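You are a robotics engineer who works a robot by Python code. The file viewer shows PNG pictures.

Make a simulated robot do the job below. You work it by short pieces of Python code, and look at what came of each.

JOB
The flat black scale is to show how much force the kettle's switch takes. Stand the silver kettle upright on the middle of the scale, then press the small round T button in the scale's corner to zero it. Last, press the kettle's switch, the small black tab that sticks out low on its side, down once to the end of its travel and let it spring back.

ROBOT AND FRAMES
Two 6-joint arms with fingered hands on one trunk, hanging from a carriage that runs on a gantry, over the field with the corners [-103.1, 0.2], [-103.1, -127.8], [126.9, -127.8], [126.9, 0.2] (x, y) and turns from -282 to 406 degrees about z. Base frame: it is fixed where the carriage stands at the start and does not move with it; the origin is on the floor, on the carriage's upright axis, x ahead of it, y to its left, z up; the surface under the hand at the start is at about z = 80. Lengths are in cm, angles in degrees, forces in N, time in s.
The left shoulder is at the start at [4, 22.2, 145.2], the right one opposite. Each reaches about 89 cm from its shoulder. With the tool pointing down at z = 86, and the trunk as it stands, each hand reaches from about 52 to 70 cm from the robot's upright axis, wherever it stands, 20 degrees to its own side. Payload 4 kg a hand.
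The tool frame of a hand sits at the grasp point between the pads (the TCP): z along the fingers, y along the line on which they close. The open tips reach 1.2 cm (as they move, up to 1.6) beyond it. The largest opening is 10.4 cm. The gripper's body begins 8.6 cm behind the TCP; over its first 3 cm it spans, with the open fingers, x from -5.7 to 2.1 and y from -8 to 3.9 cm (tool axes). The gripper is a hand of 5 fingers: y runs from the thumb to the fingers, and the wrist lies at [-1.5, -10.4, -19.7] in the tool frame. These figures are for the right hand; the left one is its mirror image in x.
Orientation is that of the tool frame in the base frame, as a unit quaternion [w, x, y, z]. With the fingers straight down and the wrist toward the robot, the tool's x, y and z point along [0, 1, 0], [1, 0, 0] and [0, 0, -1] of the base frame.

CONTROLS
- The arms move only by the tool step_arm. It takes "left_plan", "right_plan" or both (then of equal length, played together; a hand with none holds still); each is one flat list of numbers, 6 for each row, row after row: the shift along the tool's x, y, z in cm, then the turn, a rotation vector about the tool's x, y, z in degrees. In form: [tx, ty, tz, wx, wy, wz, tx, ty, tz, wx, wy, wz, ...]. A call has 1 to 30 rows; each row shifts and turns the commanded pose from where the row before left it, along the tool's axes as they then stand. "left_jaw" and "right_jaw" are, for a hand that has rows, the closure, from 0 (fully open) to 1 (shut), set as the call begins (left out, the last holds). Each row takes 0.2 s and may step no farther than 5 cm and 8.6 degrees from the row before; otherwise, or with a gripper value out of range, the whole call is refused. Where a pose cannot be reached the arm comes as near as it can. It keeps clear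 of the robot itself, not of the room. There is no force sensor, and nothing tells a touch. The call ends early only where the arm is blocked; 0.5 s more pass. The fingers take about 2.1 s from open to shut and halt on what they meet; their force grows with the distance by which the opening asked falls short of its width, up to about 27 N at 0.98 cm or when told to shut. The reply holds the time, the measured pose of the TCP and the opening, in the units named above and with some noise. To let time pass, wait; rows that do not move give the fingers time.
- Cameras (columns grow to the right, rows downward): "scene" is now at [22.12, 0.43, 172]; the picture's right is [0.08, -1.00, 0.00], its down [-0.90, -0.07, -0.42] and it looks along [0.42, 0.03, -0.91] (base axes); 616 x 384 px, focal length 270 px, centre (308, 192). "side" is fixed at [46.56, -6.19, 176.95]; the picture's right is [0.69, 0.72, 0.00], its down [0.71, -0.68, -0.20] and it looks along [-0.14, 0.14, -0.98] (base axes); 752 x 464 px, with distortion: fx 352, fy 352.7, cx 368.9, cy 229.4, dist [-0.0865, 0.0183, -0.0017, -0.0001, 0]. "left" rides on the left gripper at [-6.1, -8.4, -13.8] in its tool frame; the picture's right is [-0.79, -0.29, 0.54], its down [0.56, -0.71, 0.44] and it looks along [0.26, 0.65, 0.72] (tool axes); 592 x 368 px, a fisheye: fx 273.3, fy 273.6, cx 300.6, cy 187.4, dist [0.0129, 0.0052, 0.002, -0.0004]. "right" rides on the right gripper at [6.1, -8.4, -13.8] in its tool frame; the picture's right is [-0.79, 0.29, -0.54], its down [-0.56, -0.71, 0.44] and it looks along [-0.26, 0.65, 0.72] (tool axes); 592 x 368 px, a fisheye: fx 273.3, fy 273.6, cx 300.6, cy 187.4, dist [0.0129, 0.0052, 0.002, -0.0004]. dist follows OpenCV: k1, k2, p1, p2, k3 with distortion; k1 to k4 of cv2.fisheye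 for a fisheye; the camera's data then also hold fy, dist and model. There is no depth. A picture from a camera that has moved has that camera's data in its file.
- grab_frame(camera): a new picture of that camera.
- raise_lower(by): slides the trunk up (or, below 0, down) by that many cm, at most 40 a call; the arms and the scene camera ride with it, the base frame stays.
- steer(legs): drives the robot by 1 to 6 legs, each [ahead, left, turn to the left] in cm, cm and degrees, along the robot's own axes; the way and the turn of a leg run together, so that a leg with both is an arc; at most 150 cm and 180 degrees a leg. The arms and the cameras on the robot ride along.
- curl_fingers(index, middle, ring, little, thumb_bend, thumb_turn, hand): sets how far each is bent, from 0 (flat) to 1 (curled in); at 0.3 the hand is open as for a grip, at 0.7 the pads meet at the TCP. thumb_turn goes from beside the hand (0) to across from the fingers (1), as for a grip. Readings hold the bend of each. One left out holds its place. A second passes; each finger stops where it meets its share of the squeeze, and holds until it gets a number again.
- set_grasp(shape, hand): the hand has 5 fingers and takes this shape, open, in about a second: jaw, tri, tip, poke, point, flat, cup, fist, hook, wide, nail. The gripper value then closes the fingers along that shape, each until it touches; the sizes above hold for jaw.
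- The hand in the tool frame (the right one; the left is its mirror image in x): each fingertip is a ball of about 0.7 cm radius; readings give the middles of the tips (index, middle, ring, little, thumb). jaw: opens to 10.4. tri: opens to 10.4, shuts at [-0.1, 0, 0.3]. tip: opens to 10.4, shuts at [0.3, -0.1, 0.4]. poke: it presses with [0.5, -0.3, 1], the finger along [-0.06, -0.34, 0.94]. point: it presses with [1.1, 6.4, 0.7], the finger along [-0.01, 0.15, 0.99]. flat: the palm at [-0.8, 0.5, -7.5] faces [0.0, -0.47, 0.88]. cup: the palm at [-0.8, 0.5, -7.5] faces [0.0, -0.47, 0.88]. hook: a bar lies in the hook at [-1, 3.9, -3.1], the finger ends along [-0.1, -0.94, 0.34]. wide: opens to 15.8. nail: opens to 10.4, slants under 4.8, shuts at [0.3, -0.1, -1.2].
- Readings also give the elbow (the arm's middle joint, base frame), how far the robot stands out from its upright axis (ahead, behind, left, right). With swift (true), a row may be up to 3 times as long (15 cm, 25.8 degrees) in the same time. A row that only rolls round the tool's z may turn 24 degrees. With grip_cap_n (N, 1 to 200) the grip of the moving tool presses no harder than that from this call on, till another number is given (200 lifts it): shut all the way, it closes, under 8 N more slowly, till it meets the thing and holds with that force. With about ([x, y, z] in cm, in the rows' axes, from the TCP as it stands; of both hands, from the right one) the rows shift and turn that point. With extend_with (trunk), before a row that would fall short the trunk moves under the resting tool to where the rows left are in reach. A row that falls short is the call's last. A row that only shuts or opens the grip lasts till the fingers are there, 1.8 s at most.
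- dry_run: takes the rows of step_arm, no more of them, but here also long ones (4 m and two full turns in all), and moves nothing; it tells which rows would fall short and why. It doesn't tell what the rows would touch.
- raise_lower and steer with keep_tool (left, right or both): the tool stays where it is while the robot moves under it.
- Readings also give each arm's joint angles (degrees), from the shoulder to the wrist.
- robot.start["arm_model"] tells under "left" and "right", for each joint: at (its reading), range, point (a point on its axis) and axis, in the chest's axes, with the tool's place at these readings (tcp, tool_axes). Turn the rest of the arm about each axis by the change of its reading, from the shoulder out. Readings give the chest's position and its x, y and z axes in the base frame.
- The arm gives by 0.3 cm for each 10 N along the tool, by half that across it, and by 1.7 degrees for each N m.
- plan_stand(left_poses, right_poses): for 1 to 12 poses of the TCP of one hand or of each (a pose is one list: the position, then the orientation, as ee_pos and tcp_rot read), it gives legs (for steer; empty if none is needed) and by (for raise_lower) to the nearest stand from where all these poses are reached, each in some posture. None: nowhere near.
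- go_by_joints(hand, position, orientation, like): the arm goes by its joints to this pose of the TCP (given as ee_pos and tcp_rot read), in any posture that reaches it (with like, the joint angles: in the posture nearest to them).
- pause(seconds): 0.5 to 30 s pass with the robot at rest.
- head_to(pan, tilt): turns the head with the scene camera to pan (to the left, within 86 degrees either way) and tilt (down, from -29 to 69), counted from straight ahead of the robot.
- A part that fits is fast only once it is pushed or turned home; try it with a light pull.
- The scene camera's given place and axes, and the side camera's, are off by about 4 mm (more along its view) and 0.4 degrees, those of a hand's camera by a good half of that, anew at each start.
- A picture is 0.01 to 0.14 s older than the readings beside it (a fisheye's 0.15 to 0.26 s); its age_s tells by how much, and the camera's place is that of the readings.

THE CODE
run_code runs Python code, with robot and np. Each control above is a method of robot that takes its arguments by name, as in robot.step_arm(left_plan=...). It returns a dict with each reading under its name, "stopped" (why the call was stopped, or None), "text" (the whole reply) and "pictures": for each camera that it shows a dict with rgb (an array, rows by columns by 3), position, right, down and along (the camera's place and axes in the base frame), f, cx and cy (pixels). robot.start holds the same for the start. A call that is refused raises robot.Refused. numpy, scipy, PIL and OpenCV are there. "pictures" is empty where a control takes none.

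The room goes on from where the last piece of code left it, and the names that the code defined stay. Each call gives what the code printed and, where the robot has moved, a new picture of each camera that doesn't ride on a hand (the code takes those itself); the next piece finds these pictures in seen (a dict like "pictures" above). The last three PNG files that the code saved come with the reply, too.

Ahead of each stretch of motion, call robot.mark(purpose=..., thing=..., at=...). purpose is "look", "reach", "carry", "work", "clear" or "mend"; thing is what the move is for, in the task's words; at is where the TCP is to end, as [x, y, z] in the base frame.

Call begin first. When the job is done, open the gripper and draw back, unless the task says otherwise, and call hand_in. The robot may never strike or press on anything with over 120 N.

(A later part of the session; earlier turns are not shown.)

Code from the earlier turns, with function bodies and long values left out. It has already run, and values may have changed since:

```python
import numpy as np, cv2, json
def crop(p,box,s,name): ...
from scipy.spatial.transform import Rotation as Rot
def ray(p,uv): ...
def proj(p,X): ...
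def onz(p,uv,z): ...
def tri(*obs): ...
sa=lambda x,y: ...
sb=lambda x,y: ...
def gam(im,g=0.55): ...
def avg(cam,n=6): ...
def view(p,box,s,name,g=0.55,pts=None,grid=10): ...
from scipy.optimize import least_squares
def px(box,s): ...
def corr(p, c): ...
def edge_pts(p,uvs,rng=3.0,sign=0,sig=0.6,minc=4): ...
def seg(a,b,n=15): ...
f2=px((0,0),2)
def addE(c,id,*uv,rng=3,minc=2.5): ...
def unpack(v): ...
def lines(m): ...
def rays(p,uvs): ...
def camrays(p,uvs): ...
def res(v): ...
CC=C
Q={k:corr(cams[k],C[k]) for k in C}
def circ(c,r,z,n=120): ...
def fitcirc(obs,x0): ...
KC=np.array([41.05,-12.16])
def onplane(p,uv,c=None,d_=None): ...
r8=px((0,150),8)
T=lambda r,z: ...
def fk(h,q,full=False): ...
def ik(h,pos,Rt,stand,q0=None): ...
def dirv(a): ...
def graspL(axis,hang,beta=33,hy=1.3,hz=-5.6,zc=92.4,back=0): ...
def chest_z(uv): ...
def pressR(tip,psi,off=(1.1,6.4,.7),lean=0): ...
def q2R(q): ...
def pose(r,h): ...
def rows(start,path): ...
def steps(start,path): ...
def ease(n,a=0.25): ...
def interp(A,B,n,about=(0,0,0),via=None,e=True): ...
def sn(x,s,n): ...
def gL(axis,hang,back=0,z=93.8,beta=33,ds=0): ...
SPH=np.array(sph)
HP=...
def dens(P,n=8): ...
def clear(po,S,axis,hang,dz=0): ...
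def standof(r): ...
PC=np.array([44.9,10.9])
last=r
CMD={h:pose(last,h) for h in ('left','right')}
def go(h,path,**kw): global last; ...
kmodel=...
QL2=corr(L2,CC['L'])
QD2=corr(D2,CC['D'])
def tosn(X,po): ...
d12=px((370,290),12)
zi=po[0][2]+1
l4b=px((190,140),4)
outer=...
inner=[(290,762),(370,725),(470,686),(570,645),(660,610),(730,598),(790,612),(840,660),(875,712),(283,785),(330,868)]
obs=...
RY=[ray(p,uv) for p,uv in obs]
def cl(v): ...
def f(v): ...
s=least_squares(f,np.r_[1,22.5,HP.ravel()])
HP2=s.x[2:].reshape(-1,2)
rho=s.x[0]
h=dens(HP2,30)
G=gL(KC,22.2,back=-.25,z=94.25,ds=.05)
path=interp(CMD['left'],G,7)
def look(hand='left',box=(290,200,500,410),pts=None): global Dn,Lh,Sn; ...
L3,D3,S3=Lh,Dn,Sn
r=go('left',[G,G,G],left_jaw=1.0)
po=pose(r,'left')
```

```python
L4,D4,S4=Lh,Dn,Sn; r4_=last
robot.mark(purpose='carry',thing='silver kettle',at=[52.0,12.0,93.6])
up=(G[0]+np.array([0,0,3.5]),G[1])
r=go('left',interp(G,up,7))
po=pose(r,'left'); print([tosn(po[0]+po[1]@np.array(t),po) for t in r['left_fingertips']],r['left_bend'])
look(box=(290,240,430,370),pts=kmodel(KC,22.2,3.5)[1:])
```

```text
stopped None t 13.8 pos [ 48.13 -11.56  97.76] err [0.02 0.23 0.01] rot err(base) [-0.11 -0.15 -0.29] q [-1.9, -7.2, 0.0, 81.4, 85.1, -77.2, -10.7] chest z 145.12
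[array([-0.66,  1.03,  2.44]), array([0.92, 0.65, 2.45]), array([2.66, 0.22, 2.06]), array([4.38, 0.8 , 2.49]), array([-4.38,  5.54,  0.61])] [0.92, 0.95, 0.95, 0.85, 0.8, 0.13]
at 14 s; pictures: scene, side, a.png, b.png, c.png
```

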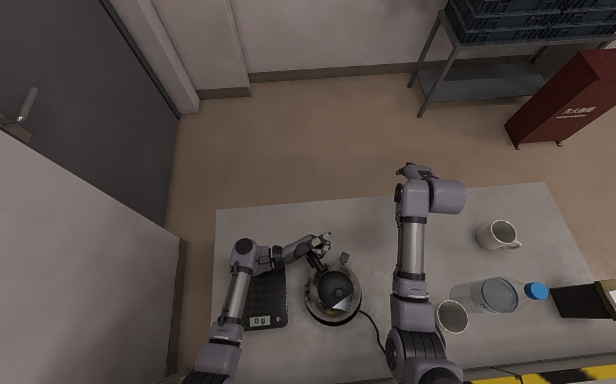

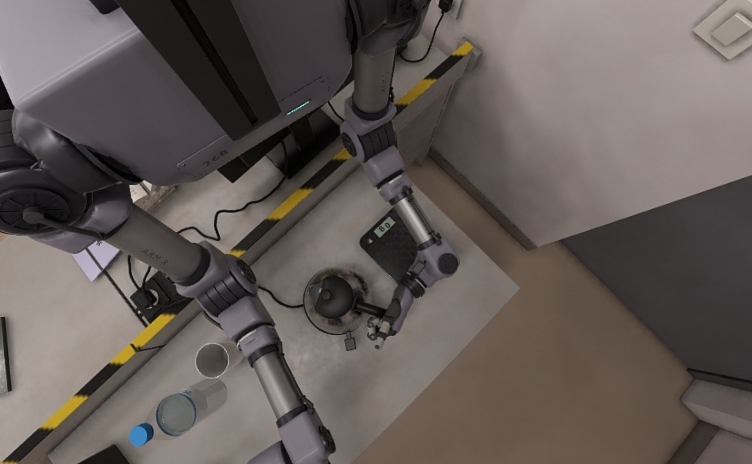

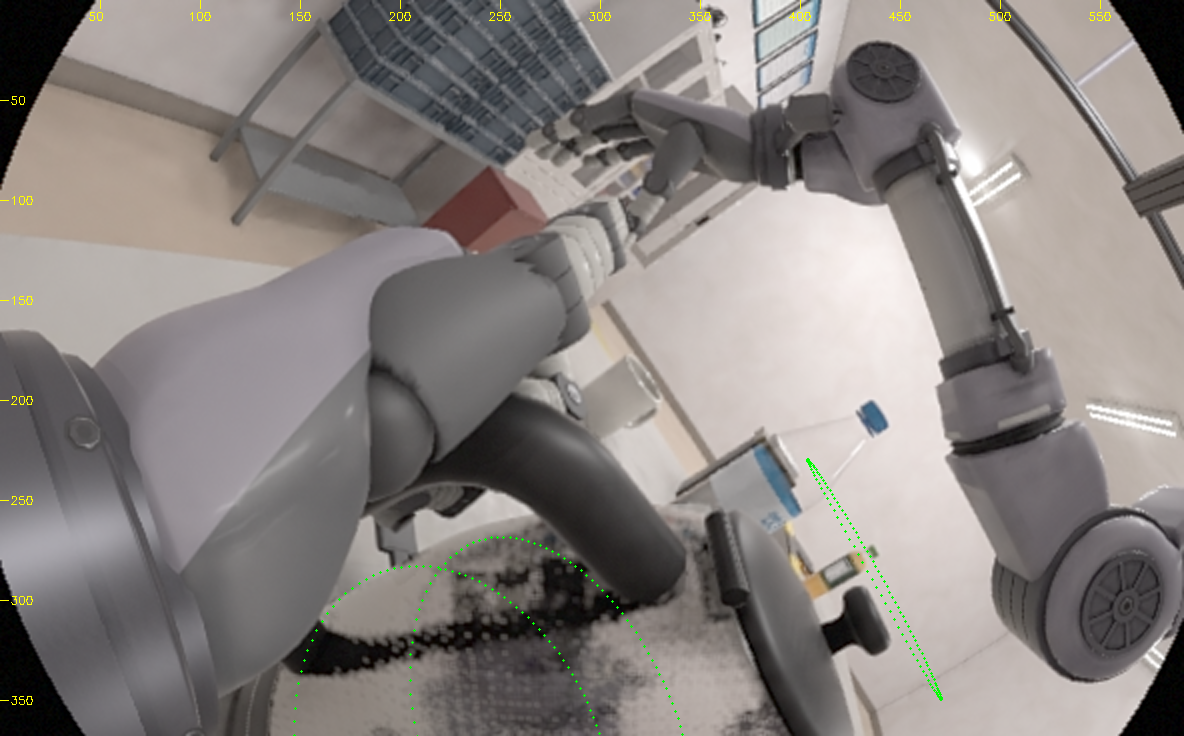

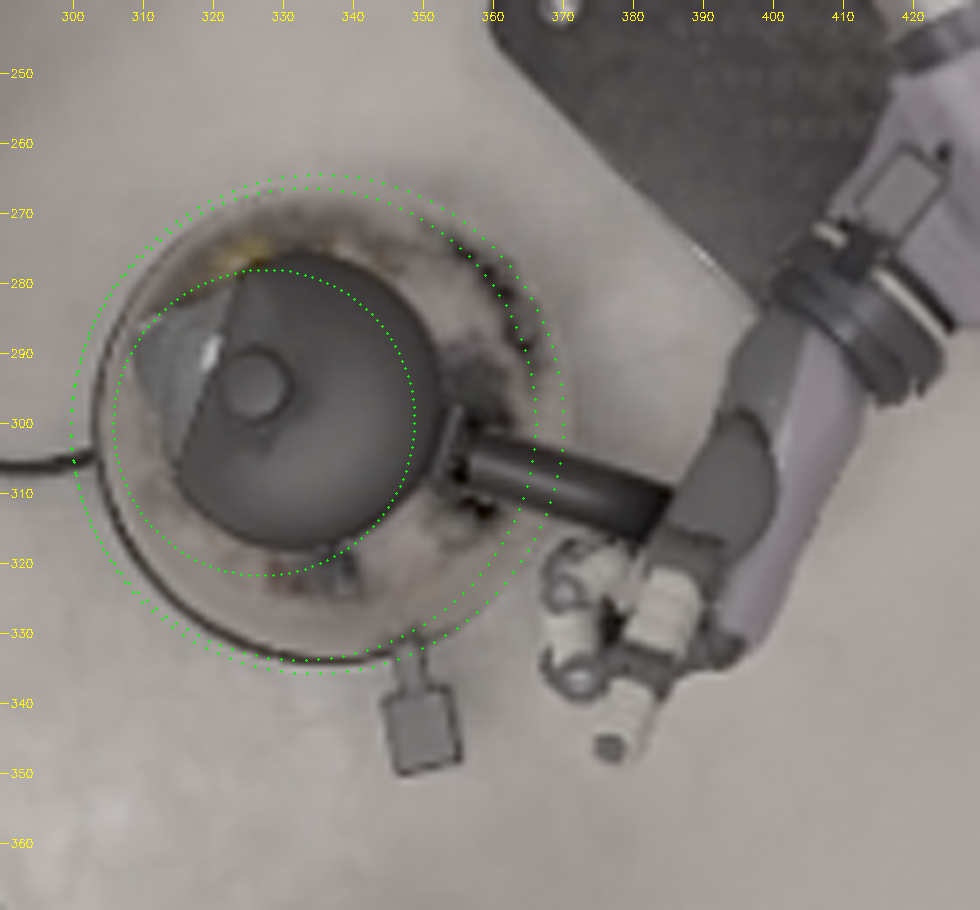

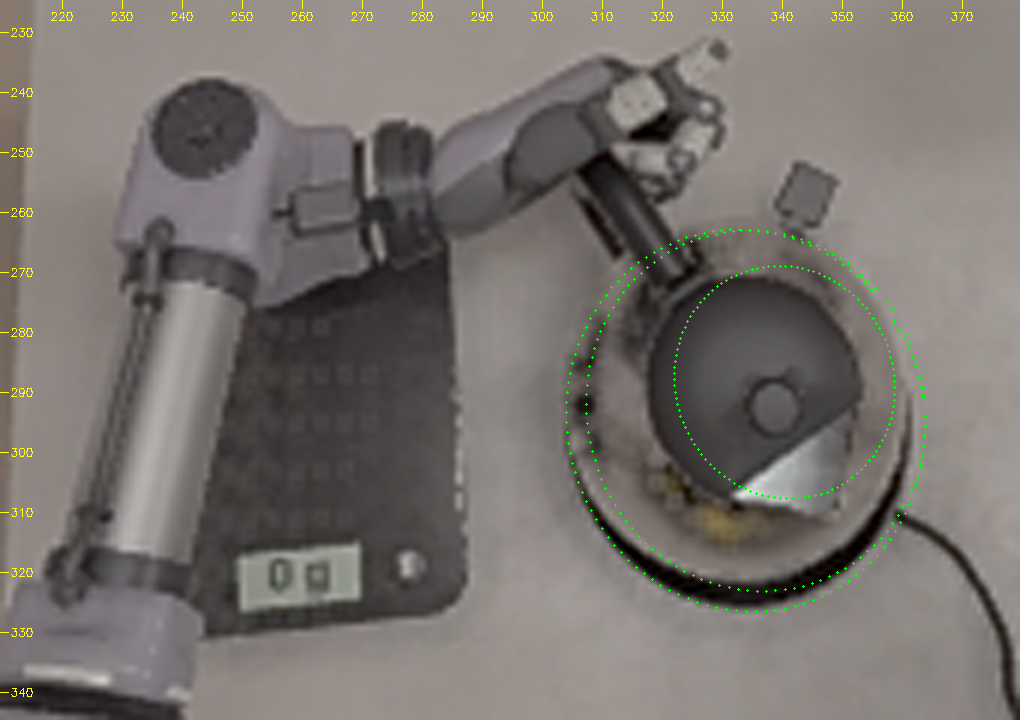

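```python
L5,D5,S5=Lh,Dn,Sn; r5_=last
d7=px((290,240),7)
def sbox(Sn):
    c=proj(Sn,[44,-1,90])[0].astype(int); return px((c[0]-85,c[1]-60),6)
s3,s4,s5=sbox(S3),sbox(S4),sbox(S5)
# reference points of the kettle at rest (state 3/4)
ref={}
for nm,o in {'knob':[(D4,d7(238,406)),(S4,s4(792,403)),(L4,f2(955,553))],
 't1':[(D4,d7(391,765)),(S4,s4(841,191))],'t2':[(D4,d7(324,772)),(S4,s4(877,212))],
 'hingeN':[(L4,f2(818,515)),(D4,d7(440,462))],'hingeF':[(L4,f2(791,450)),(D4,d7(404,520))]}.items():
    print(nm,tri(*o))
for nm,o in {'knob':[(D5,d7(255,387)),(S5,s5(773,408)),(L5,f2(878,617))],
 't1':[(D5,d7(463,762)),(S5,s5(802,160))],'t2':[(D5,d7(396,777)),(S5,s5(838,176))],
 'hingeN':[(L5,f2(736,598)),(D5,d7(460,410))],'hingeF':[(L5,f2(718,518)),(D5,d7(437,470))]}.items():
    print(nm,tri(*o))
view(L5,(120,170,460,368),4,'a.png',grid=20,g=0.5)
view(L4,(120,170,500,368),3,'b.png',grid=20,g=0.5)
```

```text
knob (array([ 40.1 , -12.46, 102.53]), [0.04, 0.04, 0.07])
t1 (array([ 51.78, -18.97,  84.05]), [0.15, 0.15])
t2 (array([ 50.27, -20.62,  85.15]), [0.03, 0.03])
hingeN (array([45.09, -9.28, 99.6 ]), [0.36, 0.36])
hingeF (array([ 46.03, -11.4 ,  99.78]), [0.09, 0.09])
knob (array([ 40.04, -11.66, 102.81]), [0.08, 0.03, 0.06])
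t1 (array([ 53.42, -16.88,  85.34]), [0.17, 0.17])
t2 (array([ 52.12, -18.64,  86.47]), [0.02, 0.02])
hingeN (array([ 44.64,  -7.8 , 100.48]), [0.1, 0.1])
hingeF (array([ 45.81,  -9.63, 100.73]), [0.25, 0.25])
at 14 s; pictures: a.png, b.png
```

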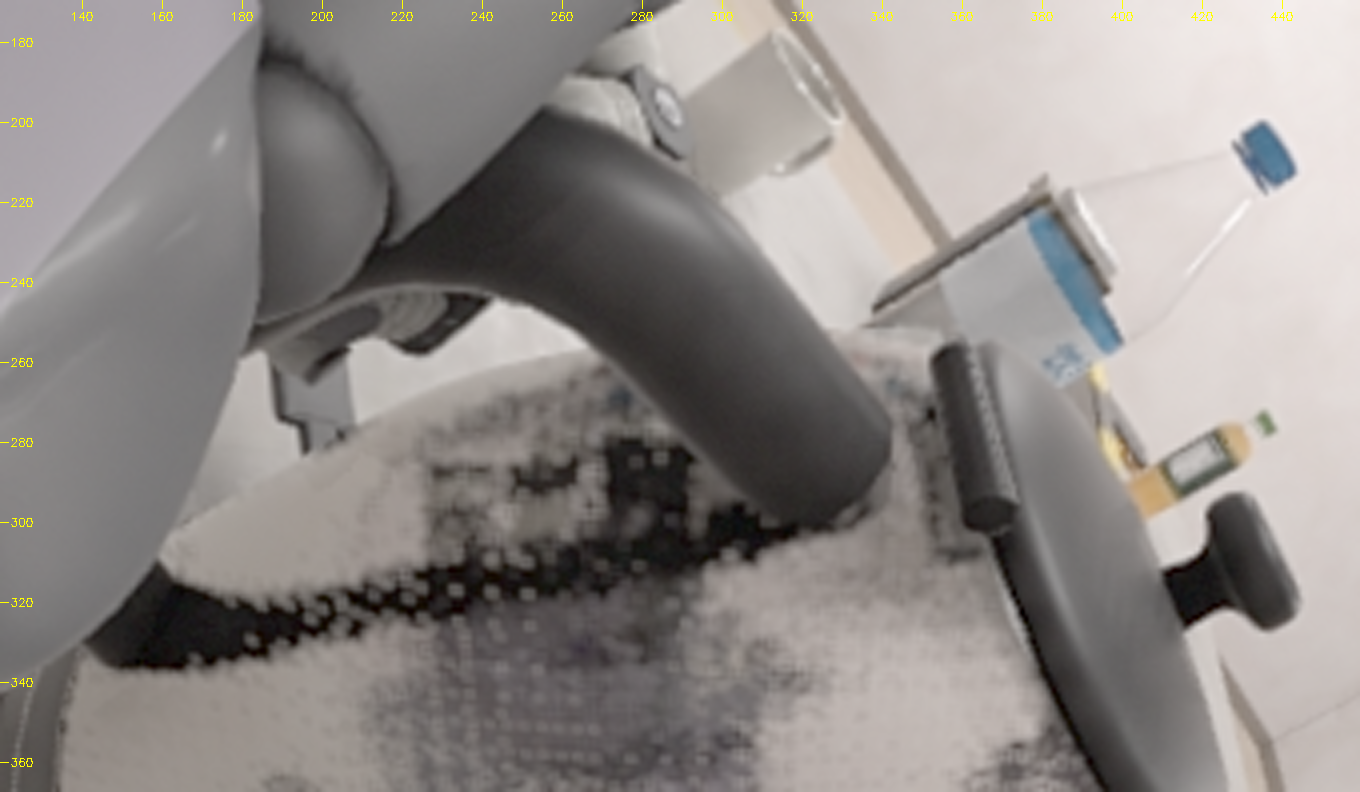

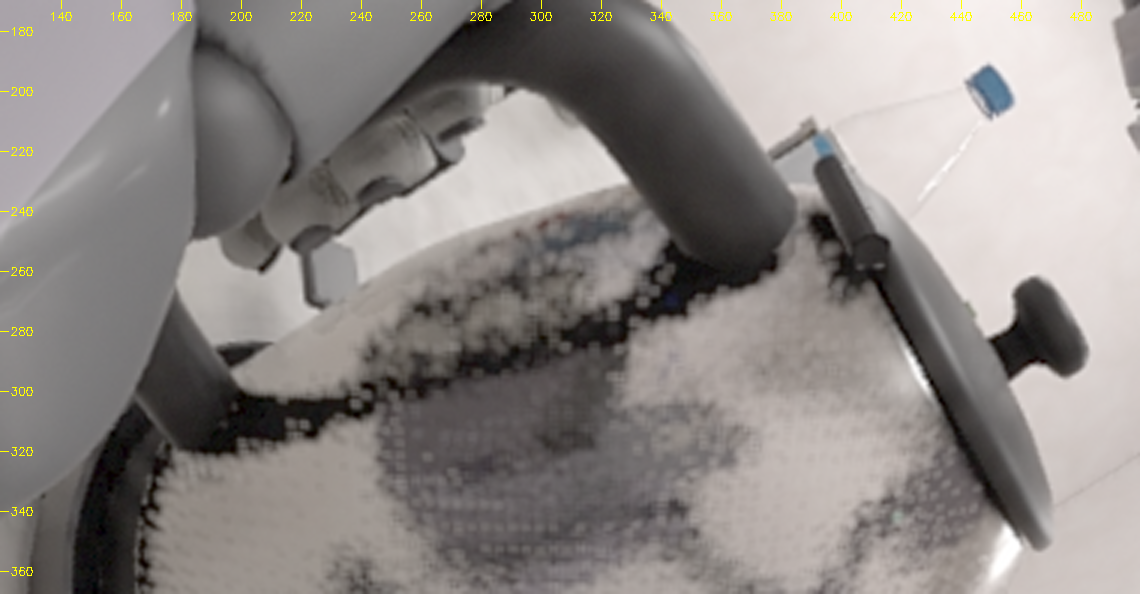

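```python
l4c=px((120,170),4); l3c=px((120,170),3)
O4={'knob':[(D4,d7(238,406)),(S4,s4(792,403)),(L4,l3c(1062,322))],
 't1':[(D4,d7(391,765)),(S4,s4(841,191))],'t2':[(D4,d7(324,772)),(S4,s4(877,212))],
 'hN':[(L4,l3c(870,250)),(D4,d7(440,462))],'hF':[(L4,l3c(826,163)),(D4,d7(404,520))],
 'sp1':[(D4,d7(232,293)),(S4,s4(738,492))],'sp2':[(D4,d7(152,468)),(S4,s4(872,412))]}
O5={'knob':[(D5,d7(255,387)),(S5,s5(773,408)),(L5,l4c(1265,557))],
 't1':[(D5,d7(463,762)),(S5,s5(802,160))],'t2':[(D5,d7(396,777)),(S5,s5(838,176))],
 'hN':[(L5,l4c(988,513)),(D5,d7(460,410))],'hF':[(L5,l4c(950,352)),(D5,d7(437,470))],
 'sp1':[(D5,d7(246,270)),(S5,s5(730,494))],'sp2':[(D5,d7(178,458)),(S5,s5(858,400))]}
B0=np.r_[KC,82.5]
def fitmove(Oa,Ob):
    ns=[n for n in Oa if n in Ob]; X0=np.array([tri(*Oa[n])[0] for n in ns])
    def f(v):
        Rm=Rot.from_rotvec(np.radians(v[:3])).as_matrix(); X=v[6:].reshape(-1,3); r=[]
        for n,x in zip(ns,X):
            for p,uv in Oa[n]: r+=list(proj(p,x)[0]-uv)
            for p,uv in Ob[n]: r+=list(proj(p,B0+Rm@(x-B0)+v[3:6])[0]-uv)
        return np.array(r)
    s=least_squares(f,np.r_[np.zeros(6),X0.ravel()],loss='soft_l1',f_scale=.5); print('rot',s.x[:3],'bottom shift',s.x[3:6],'rms',np.sqrt(np.mean(s.fun**2)))
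    return Rot.from_rotvec(np.radians(s.x[:3])).as_matrix(),s.x[3:6],dict(zip(ns,s.x[6:].reshape(-1,3)))
Rk,tk,XR=fitmove(O4,O5); print(XR)
po=pose(last,'left')
for zz in (88.5,92,95.5):
    x=np.r_[KC,zz]+12.2*dirv(23); y=B0+Rk@(x-B0)+tk; print(zz,x,y,tosn(y,po))
print('rim low',min((B0+Rk@(7.5*dirv(a))+tk)[2] for a in range(0,360,10)),'up axis',Rk[:,2])
zi=po[0][2]+.7
for nm,p in [('mcp',(715,640)),('pip',(580,680)),('dip',(563,592)),('tip',(600,572))]: print(nm,tosn(onz(D5,d7(*p),zi),po))
```

```text
rot [ 0.01 -4.03  6.04] bottom shift [1.25 0.98 0.48] rms 0.6488290912797083
{'knob': array([ 40.12, -12.49, 102.28]), 't1': array([ 51.7 , -18.9 ,  84.34]), 't2': array([ 50.25, -20.62,  85.24]), 'hN': array([44.96, -9.05, 99.76]), 'hF': array([ 46.14, -11.47,  99.8 ]), 'sp1': array([ 37.15, -10.26,  99.53]), 'sp2': array([ 39.62, -15.76, 101.51])}
88.5 [52.28 -7.39 88.5 ] [52.52 -5.28 89.74] [ 8.02 -0.56  0.11]
92 [52.28 -7.39 92.  ] [52.27 -5.29 93.23] [ 4.53 -0.64  0.33]
95.5 [52.28 -7.39 95.5 ] [52.03 -5.31 96.72] [ 1.04 -0.73  0.55]
rim low 82.45764495887659 up axis [-0.07 -0.    1.  ]
mcp [-0.69  2.29 -1.54]
pip [-0.69  4.79  2.01]
dip [-0.7   2.46  3.37]
tip [-0.7   1.51  2.49]
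at 14 s; pictures: none, as the robot has not moved
```

```python
robot.mark(purpose='mend',thing='silver kettle',at=[48.5,-11.6,96.3])
A=CMD['left']; B=(A[0]+np.array([.4,0,-1.4]),A[1])
r=go('left',interp(A,B,4))
print(r['left_bend'])
r=go('left',[B,B],left_jaw=0.0)
po=pose(r,'left'); print([tosn(po[0]+po[1]@np.array(t),po) for t in r['left_fingertips']],r['left_bend'])
look(box=(290,240,430,370),pts=kmodel(KC,22.2)[1:])
L6,D6,S6=Lh,Dn,Sn; r6_=last
```

```text
stopped None t 15.1 pos [ 48.44 -12.02  96.49] err [-0.07 -0.23  0.14] rot err(base) [ 0.   -0.18 -0.04] q [-0.2, -7.0, 0.0, 77.1, 85.9, -76.6, -13.5] chest z 145.12
[0.99, 0.98, 0.96, 0.88, 0.8, 0.14]
stopped None t 16.4 pos [ 48.54 -11.8   96.49] err [ 0.03 -0.01  0.14] rot err(base) [-0.07 -0.04 -0.04] q [0.1, -6.7, 0.0, 76.5, 86.4, -76.7, -13.7] chest z 145.12
[array([-0.86,  5.21,  3.81]), array([0.95, 5.87, 4.18]), array([2.8 , 5.07, 4.  ]), array([4.82, 3.49, 3.15]), array([-4.9 ,  5.4 ,  0.85])] [0.59, 0.53, 0.58, 0.68, 0.75, 0.13]
at 16 s; pictures: scene, side, a.png, b.png, c.png
```

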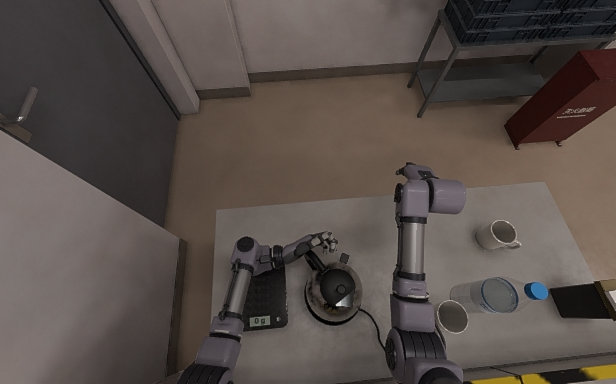

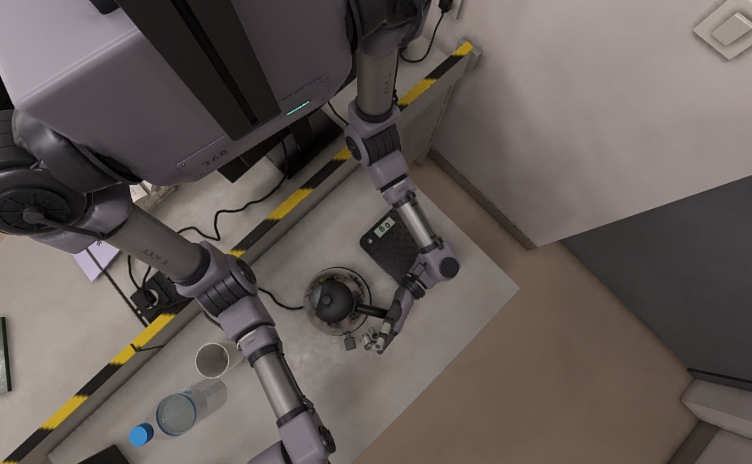

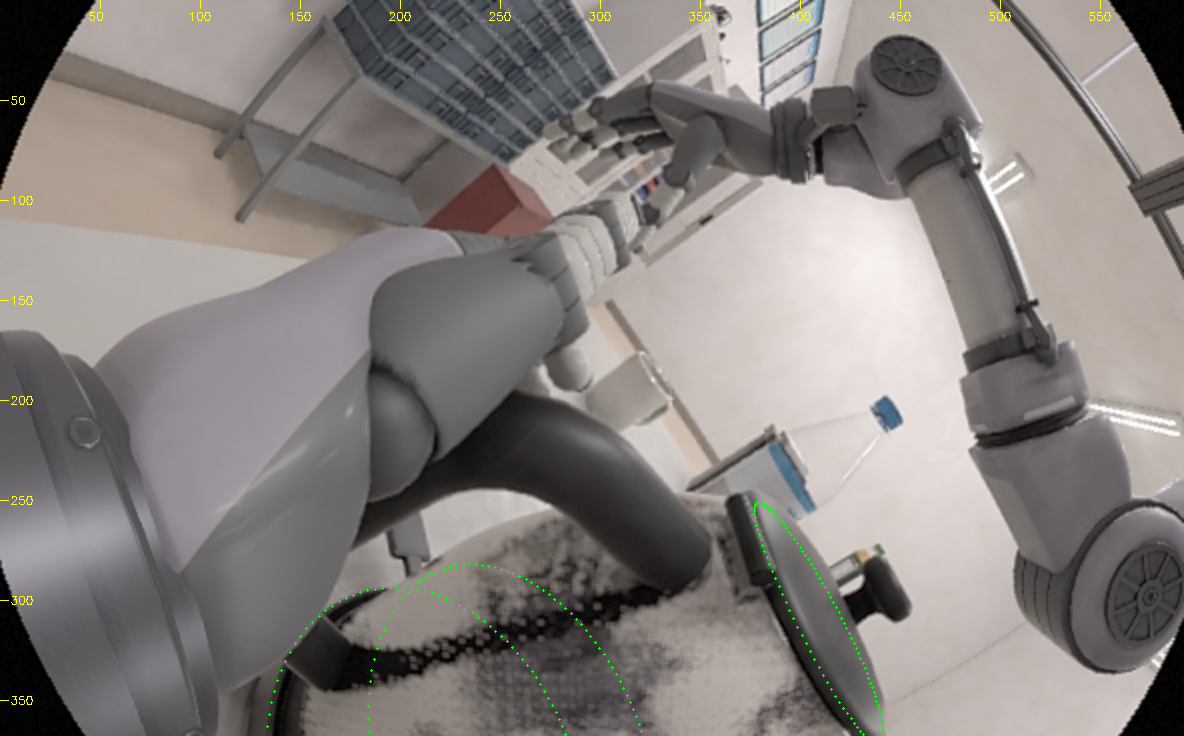

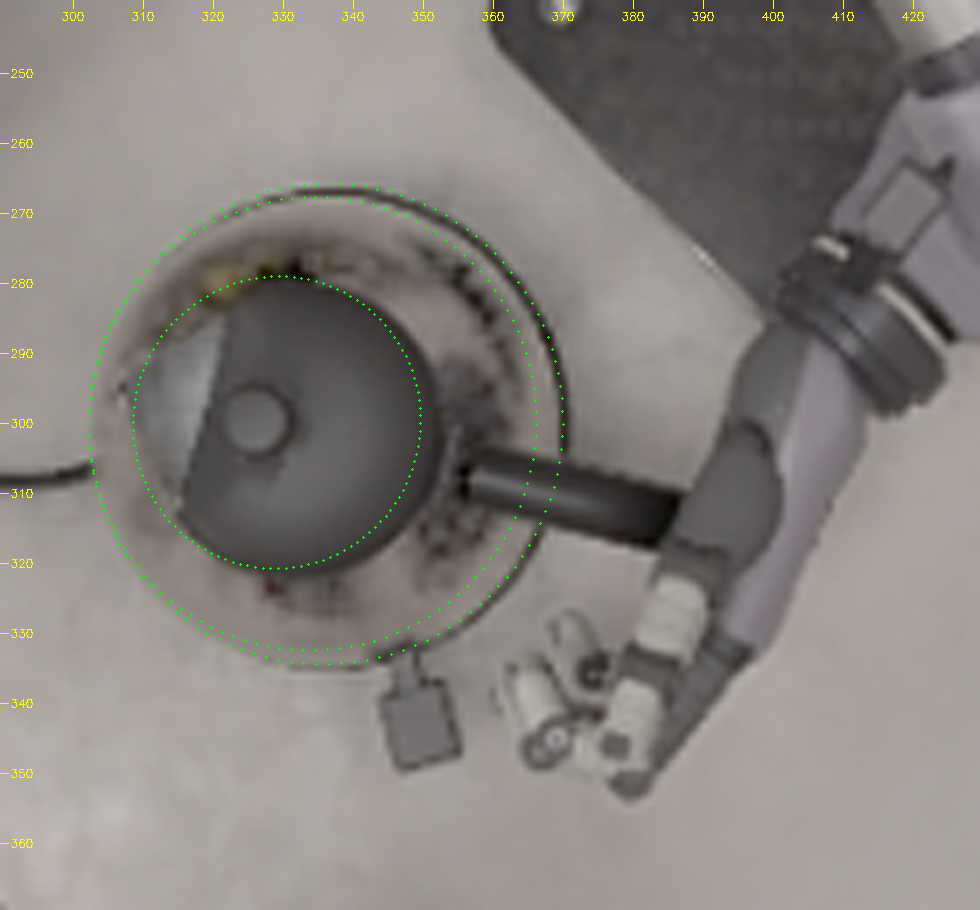

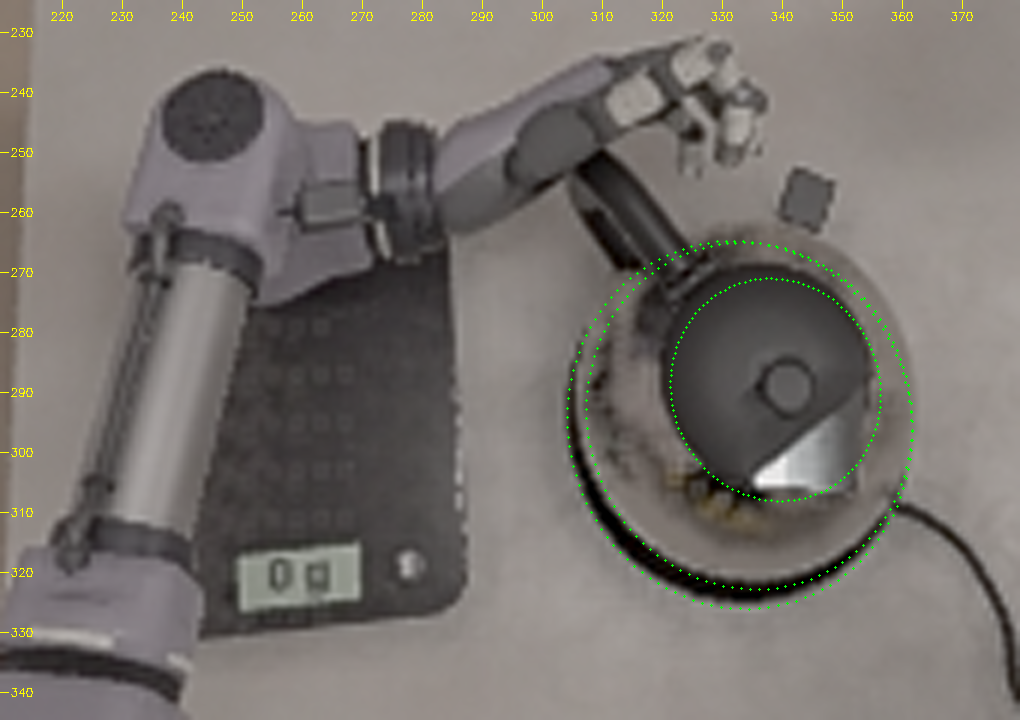

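```python
s6=sbox(S6)
O6={'knob':[(D6,d7(257,420)),(S6,s6(787,387)),(L6,f2(897,583))],
 't1':[(D6,d7(464,754)),(S6,s6(798,166))],'t2':[(D6,d7(397,773)),(S6,s6(836,180))],
 'hN':[(L6,f2(760,578))],'hF':[(L6,f2(738,500))],
 'sp1':[(D6,d7(232,305)),(S6,s6(750,483))],'sp2':[(D6,d7(180,512)),(S6,s6(868,385))]}
O4b={k:v for k,v in O4.items() if k not in('sp1','sp2')}
Rk,tk,_=fitmove(O4b,O6)
def lidfit(obs,z=99.9,r=4.43):
    def f(v): return [np.hypot(*(onz(p,uv,z)[:2]-v))-r for p,uv in obs]
    s=least_squares(f,[42,-12]); return s.x,np.abs(s.fun).max()
print(lidfit([(D6,d7(*p)) for p in [(300,280),(390,320),(437,420),(410,520),(300,574),(220,553)]]))
print(lidfit([(D4,d7(*p)) for p in [(290,275),(380,315),(424,420),(390,520),(280,567),(190,535)]]))
for Dx,a,b in ((D6,(480,479),(650,516)),(D4,(455,494),(610,566))):
    a=onz(Dx,d7(*a),98.1);b=onz(Dx,d7(*b),97.8);print(a,b,np.degrees(np.arctan2(*(b-a)[[1,0]])))
po=pose(last,'left')
for zz in (88.5,92,95.5):
    x=np.r_[KC,zz]+12.2*dirv(23); y=B0+Rk@(x-B0)+tk; print(zz,y,tosn(y,po))
view(L6,(120,170,460,368),4,'a.png',grid=20,g=0.5)
```

```text
rot [-0.7   0.34 10.42] bottom shift [0.48 0.07 0.15] rms 0.5702897436370773
(array([ 41.59, -11.88]), np.float64(0.09747787519658502))
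(array([ 41.16, -12.04]), np.float64(0.07213853711394158))
[46.66 -8.91 98.1 ] [51.19 -5.87 97.8 ] 33.843997283756345
[46.45 -9.8  98.1 ] [51.42 -7.85 97.8 ] 21.40284026892538
88.5 [51.74 -5.29 88.52] [ 7.97 -1.25  1.04]
92 [51.76 -5.25 92.02] [ 4.47 -1.28  1.  ]
95.5 [51.78 -5.2  95.52] [ 0.97 -1.31  0.97]
at 16 s; pictures: a.png
```

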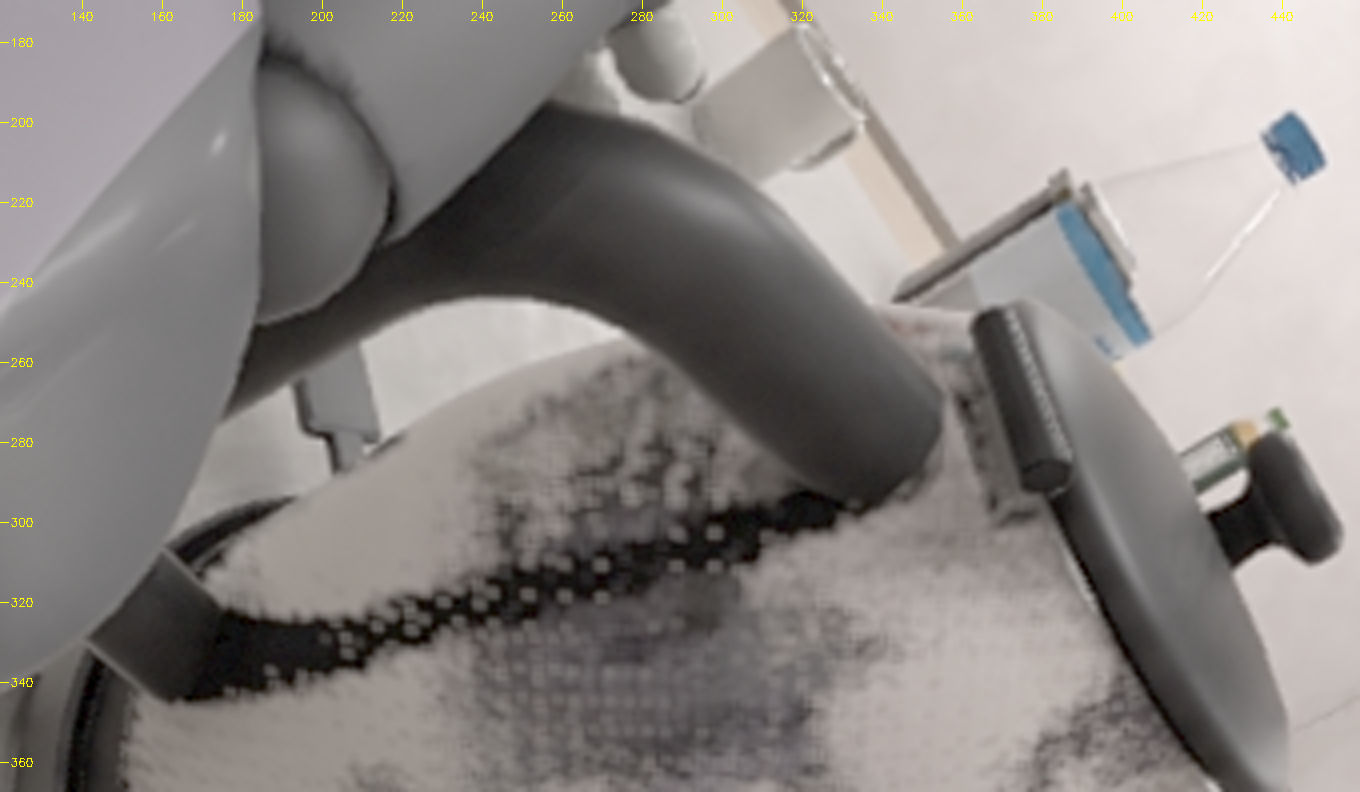

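```python
KC2=np.array([41.57,-11.97]); HA2=33.4
def gL2(axis,hang,z=95.0,beta=30,top=(2.55,1.4),bot=(2.05,.8),back=0,rh=12.1):
    a=sn(-.75,*top); b=sn(5.5,*bot); dn=(b-a)/np.linalg.norm(b-a)
    k=np.array([0,-np.sin(np.radians(beta)),np.cos(np.radians(beta))]); k-=dn*(k@dn); k/=np.linalg.norm(k)
    Mt=np.c_[dn,k,np.cross(dn,k)]
    dw=np.array([0,0,-1.])+0.03*dirv(hang); dw/=np.linalg.norm(dw); kw=-dirv(hang); kw-=dw*(kw@dw); kw/=np.linalg.norm(kw)
    Rt=np.c_[dw,kw,np.cross(dw,kw)]@Mt.T
    return np.r_[axis,z]+(rh+back)*dirv(hang)-Rt@a,Rt
G2=gL2(KC2,HA2,bot=(2.05,.65))
ab=sn(2,2.3,1.2); A=CMD['left']
mid=(A[0]+A[1]@ab+G2[0]+G2[1]@ab)/2+np.array([0,0,.8])+.8*dirv(HA2)
path=interp(A,G2,7,about=ab,via=mid)
HP=HP2
q=np.array(last['left_joint angles'])
for po in path:
    q,e,pts=ik('left',*po,standof(last),q); print(po[0],q.round(0),round(e,2),[float(c) for c in clear(po,SPH,KC2,HA2)],'wrist',pts[5].round(1))
d=robot.dry_run(left_plan=rows(A,path+[(G2[0]+[0,0,4],G2[1]),gL2(PC,HA2,z=99),gL2(PC,HA2,z=94.4),gL2(PC,HA2,z=94.4,back=4,beta=36)])); print(d['text'])
```

```text
[ 48.52 -11.54  96.34] [ -1.  -7.   0.  77.  87. -76. -14.] 0.0 [2.1, 0.2, 89.7] wrist [51.  10.6 94.7]
[ 48.51 -10.97  96.26] [ -1.  -6.   0.  77.  90. -75. -15.] 0.0 [2.1, 0.2, 89.1] wrist [50.4 11.2 94.1]
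[ 48.42 -10.43  96.09] [ -2.  -5.   0.  76.  92. -75. -16.] 0.0 [2.1, 0.1, 88.5] wrist [49.7 11.7 93.5]
[48.25 -9.94 95.82] [ -3.  -4.   0.  75.  95. -74. -18.] 0.0 [1.9, 0.2, 87.8] wrist [49.  12.2 92.8]
[48.   -9.5  95.45] [ -3.  -3.   0.  74.  98. -73. -20.] 0.0 [1.7, -0.0, 87.0] wrist [48.1 12.6 92. ]
[47.69 -9.12 95.  ] [ -4.  -3.   0.  73. 100. -73. -22.] 0.0 [1.5, -0.5, 86.1] wrist [47.3 12.9 91.1]
[47.54 -8.98 94.78] [ -4.  -3.   0.  72. 102. -73. -23.] 0.0 [1.3, -0.6, 85.7] wrist [46.9 13.  90.7]
every row is in reach
left fingertips at the last pose, as now bent (base frame): [[58.5, 16.3, 95.0], [58.6, 15.4, 93.2], [58.3, 15.8, 91.2], [57.9, 17.4, 89.1], [60.8, 18.5, 98.8]]
at 16 s; pictures: scene, side
```

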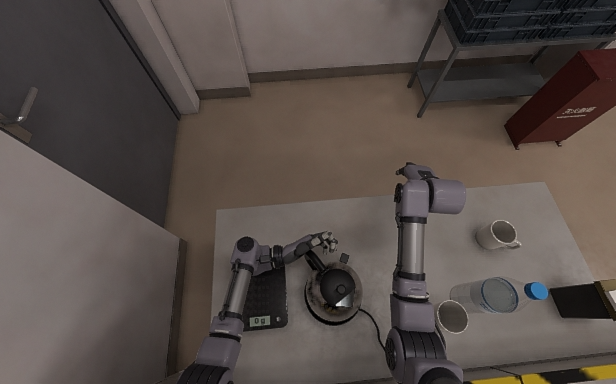

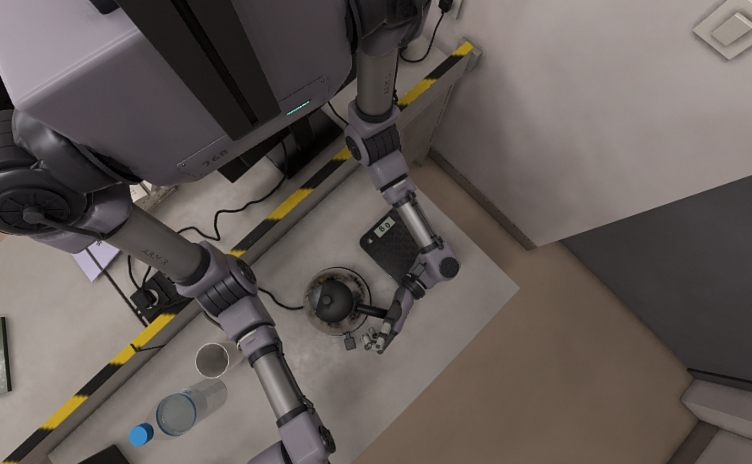

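```python
G2=gL2(KC2,HA2,bot=(2.05,.8))
robot.mark(purpose='mend',thing='silver kettle',at=[float(v) for v in G2[0].round(1)])
mid=(A[0]+A[1]@ab+G2[0]+G2[1]@ab)/2+np.array([0,0,.8])+.8*dirv(HA2)
path=interp(A,G2,7,about=ab,via=mid)
r=go('left',path)
look(box=(290,240,430,370),pts=kmodel(KC2,HA2))
L7,D7,S7=Lh,Dn,Sn; r7_=last
```

```text
stopped None t 18.3 pos [47.85 -8.85 94.84] err [0.31 0.13 0.19] rot err(base) [ 0.2  -0.21 -0.05] q [-3.5, -2.5, 0.0, 72.2, 100.8, -72.3, -23.1] chest z 145.12
at 18 s; pictures: scene, side, a.png, b.png, c.png
```

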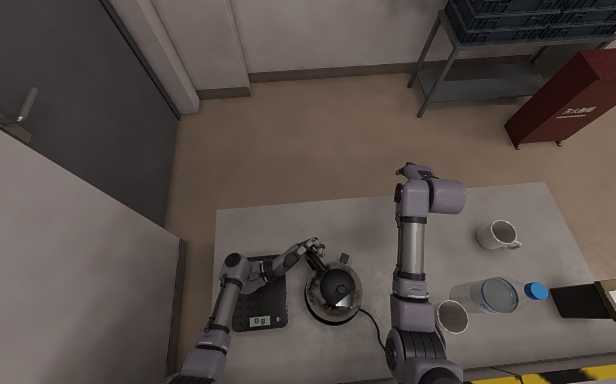

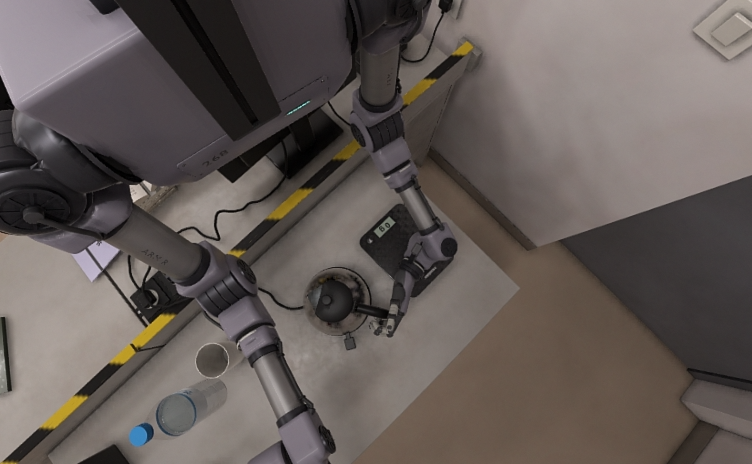

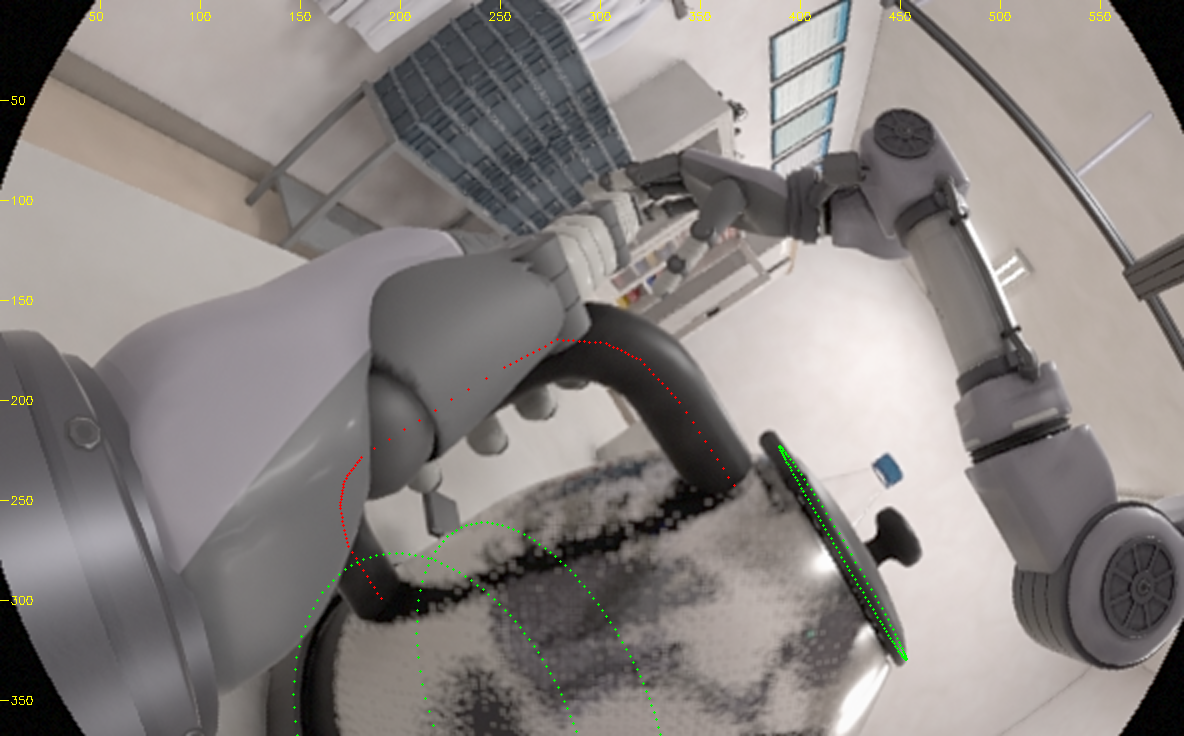

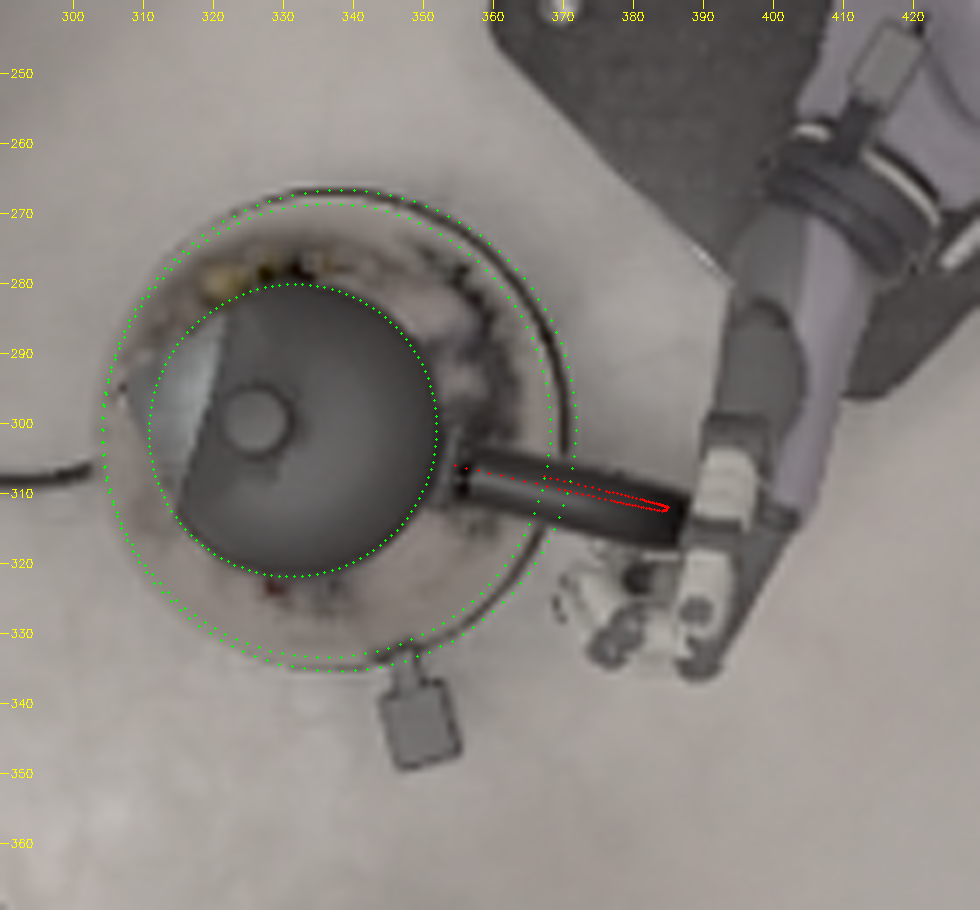

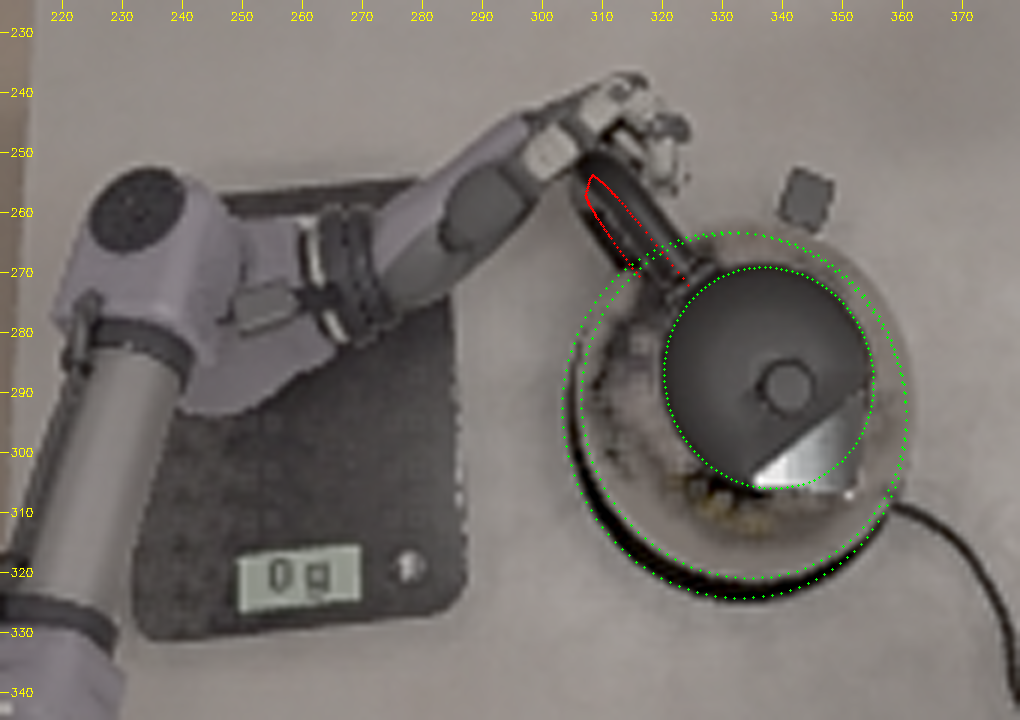

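```python
G3=(G2[0]-.2*dirv(HA2)+.1*dirv(HA2+90),G2[1])
r=go('left',[G3,G3,G3],left_jaw=1.0)
po=pose(r,'left'); print([tosn(po[0]+po[1]@np.array(t),po) for t in r['left_fingertips']],r['left_bend'])
for zz,rr in ((88.5,12.3),(92,12.2),(95,12.0)): print(tosn(np.r_[KC2,zz]+rr*dirv(HA2),po))
look(box=(290,240,430,370),pts=kmodel(KC2,HA2))
L8,D8,S8=Lh,Dn,Sn; r8_=last
```

```text
stopped None t 19.5 pos [47.64 -8.75 94.77] err [0.32 0.25 0.12] rot err(base) [ 0.1  -0.37 -0.22] q [-3.7, -2.5, 0.0, 72.4, 100.8, -72.6, -23.4] chest z 145.12
[array([-0.8 ,  2.88,  3.54]), array([0.99, 1.5 , 2.96]), array([2.71, 2.11, 3.45]), array([4.82, 3.45, 3.17]), array([-4.9 ,  5.4 ,  0.85])] [0.79, 0.88, 0.8, 0.68, 0.75, 0.13]
[5.88 2.1  1.01]
[2.4  2.39 1.32]
[-0.57  2.63  1.69]
at 19 s; pictures: scene, side, a.png, b.png, c.png
```

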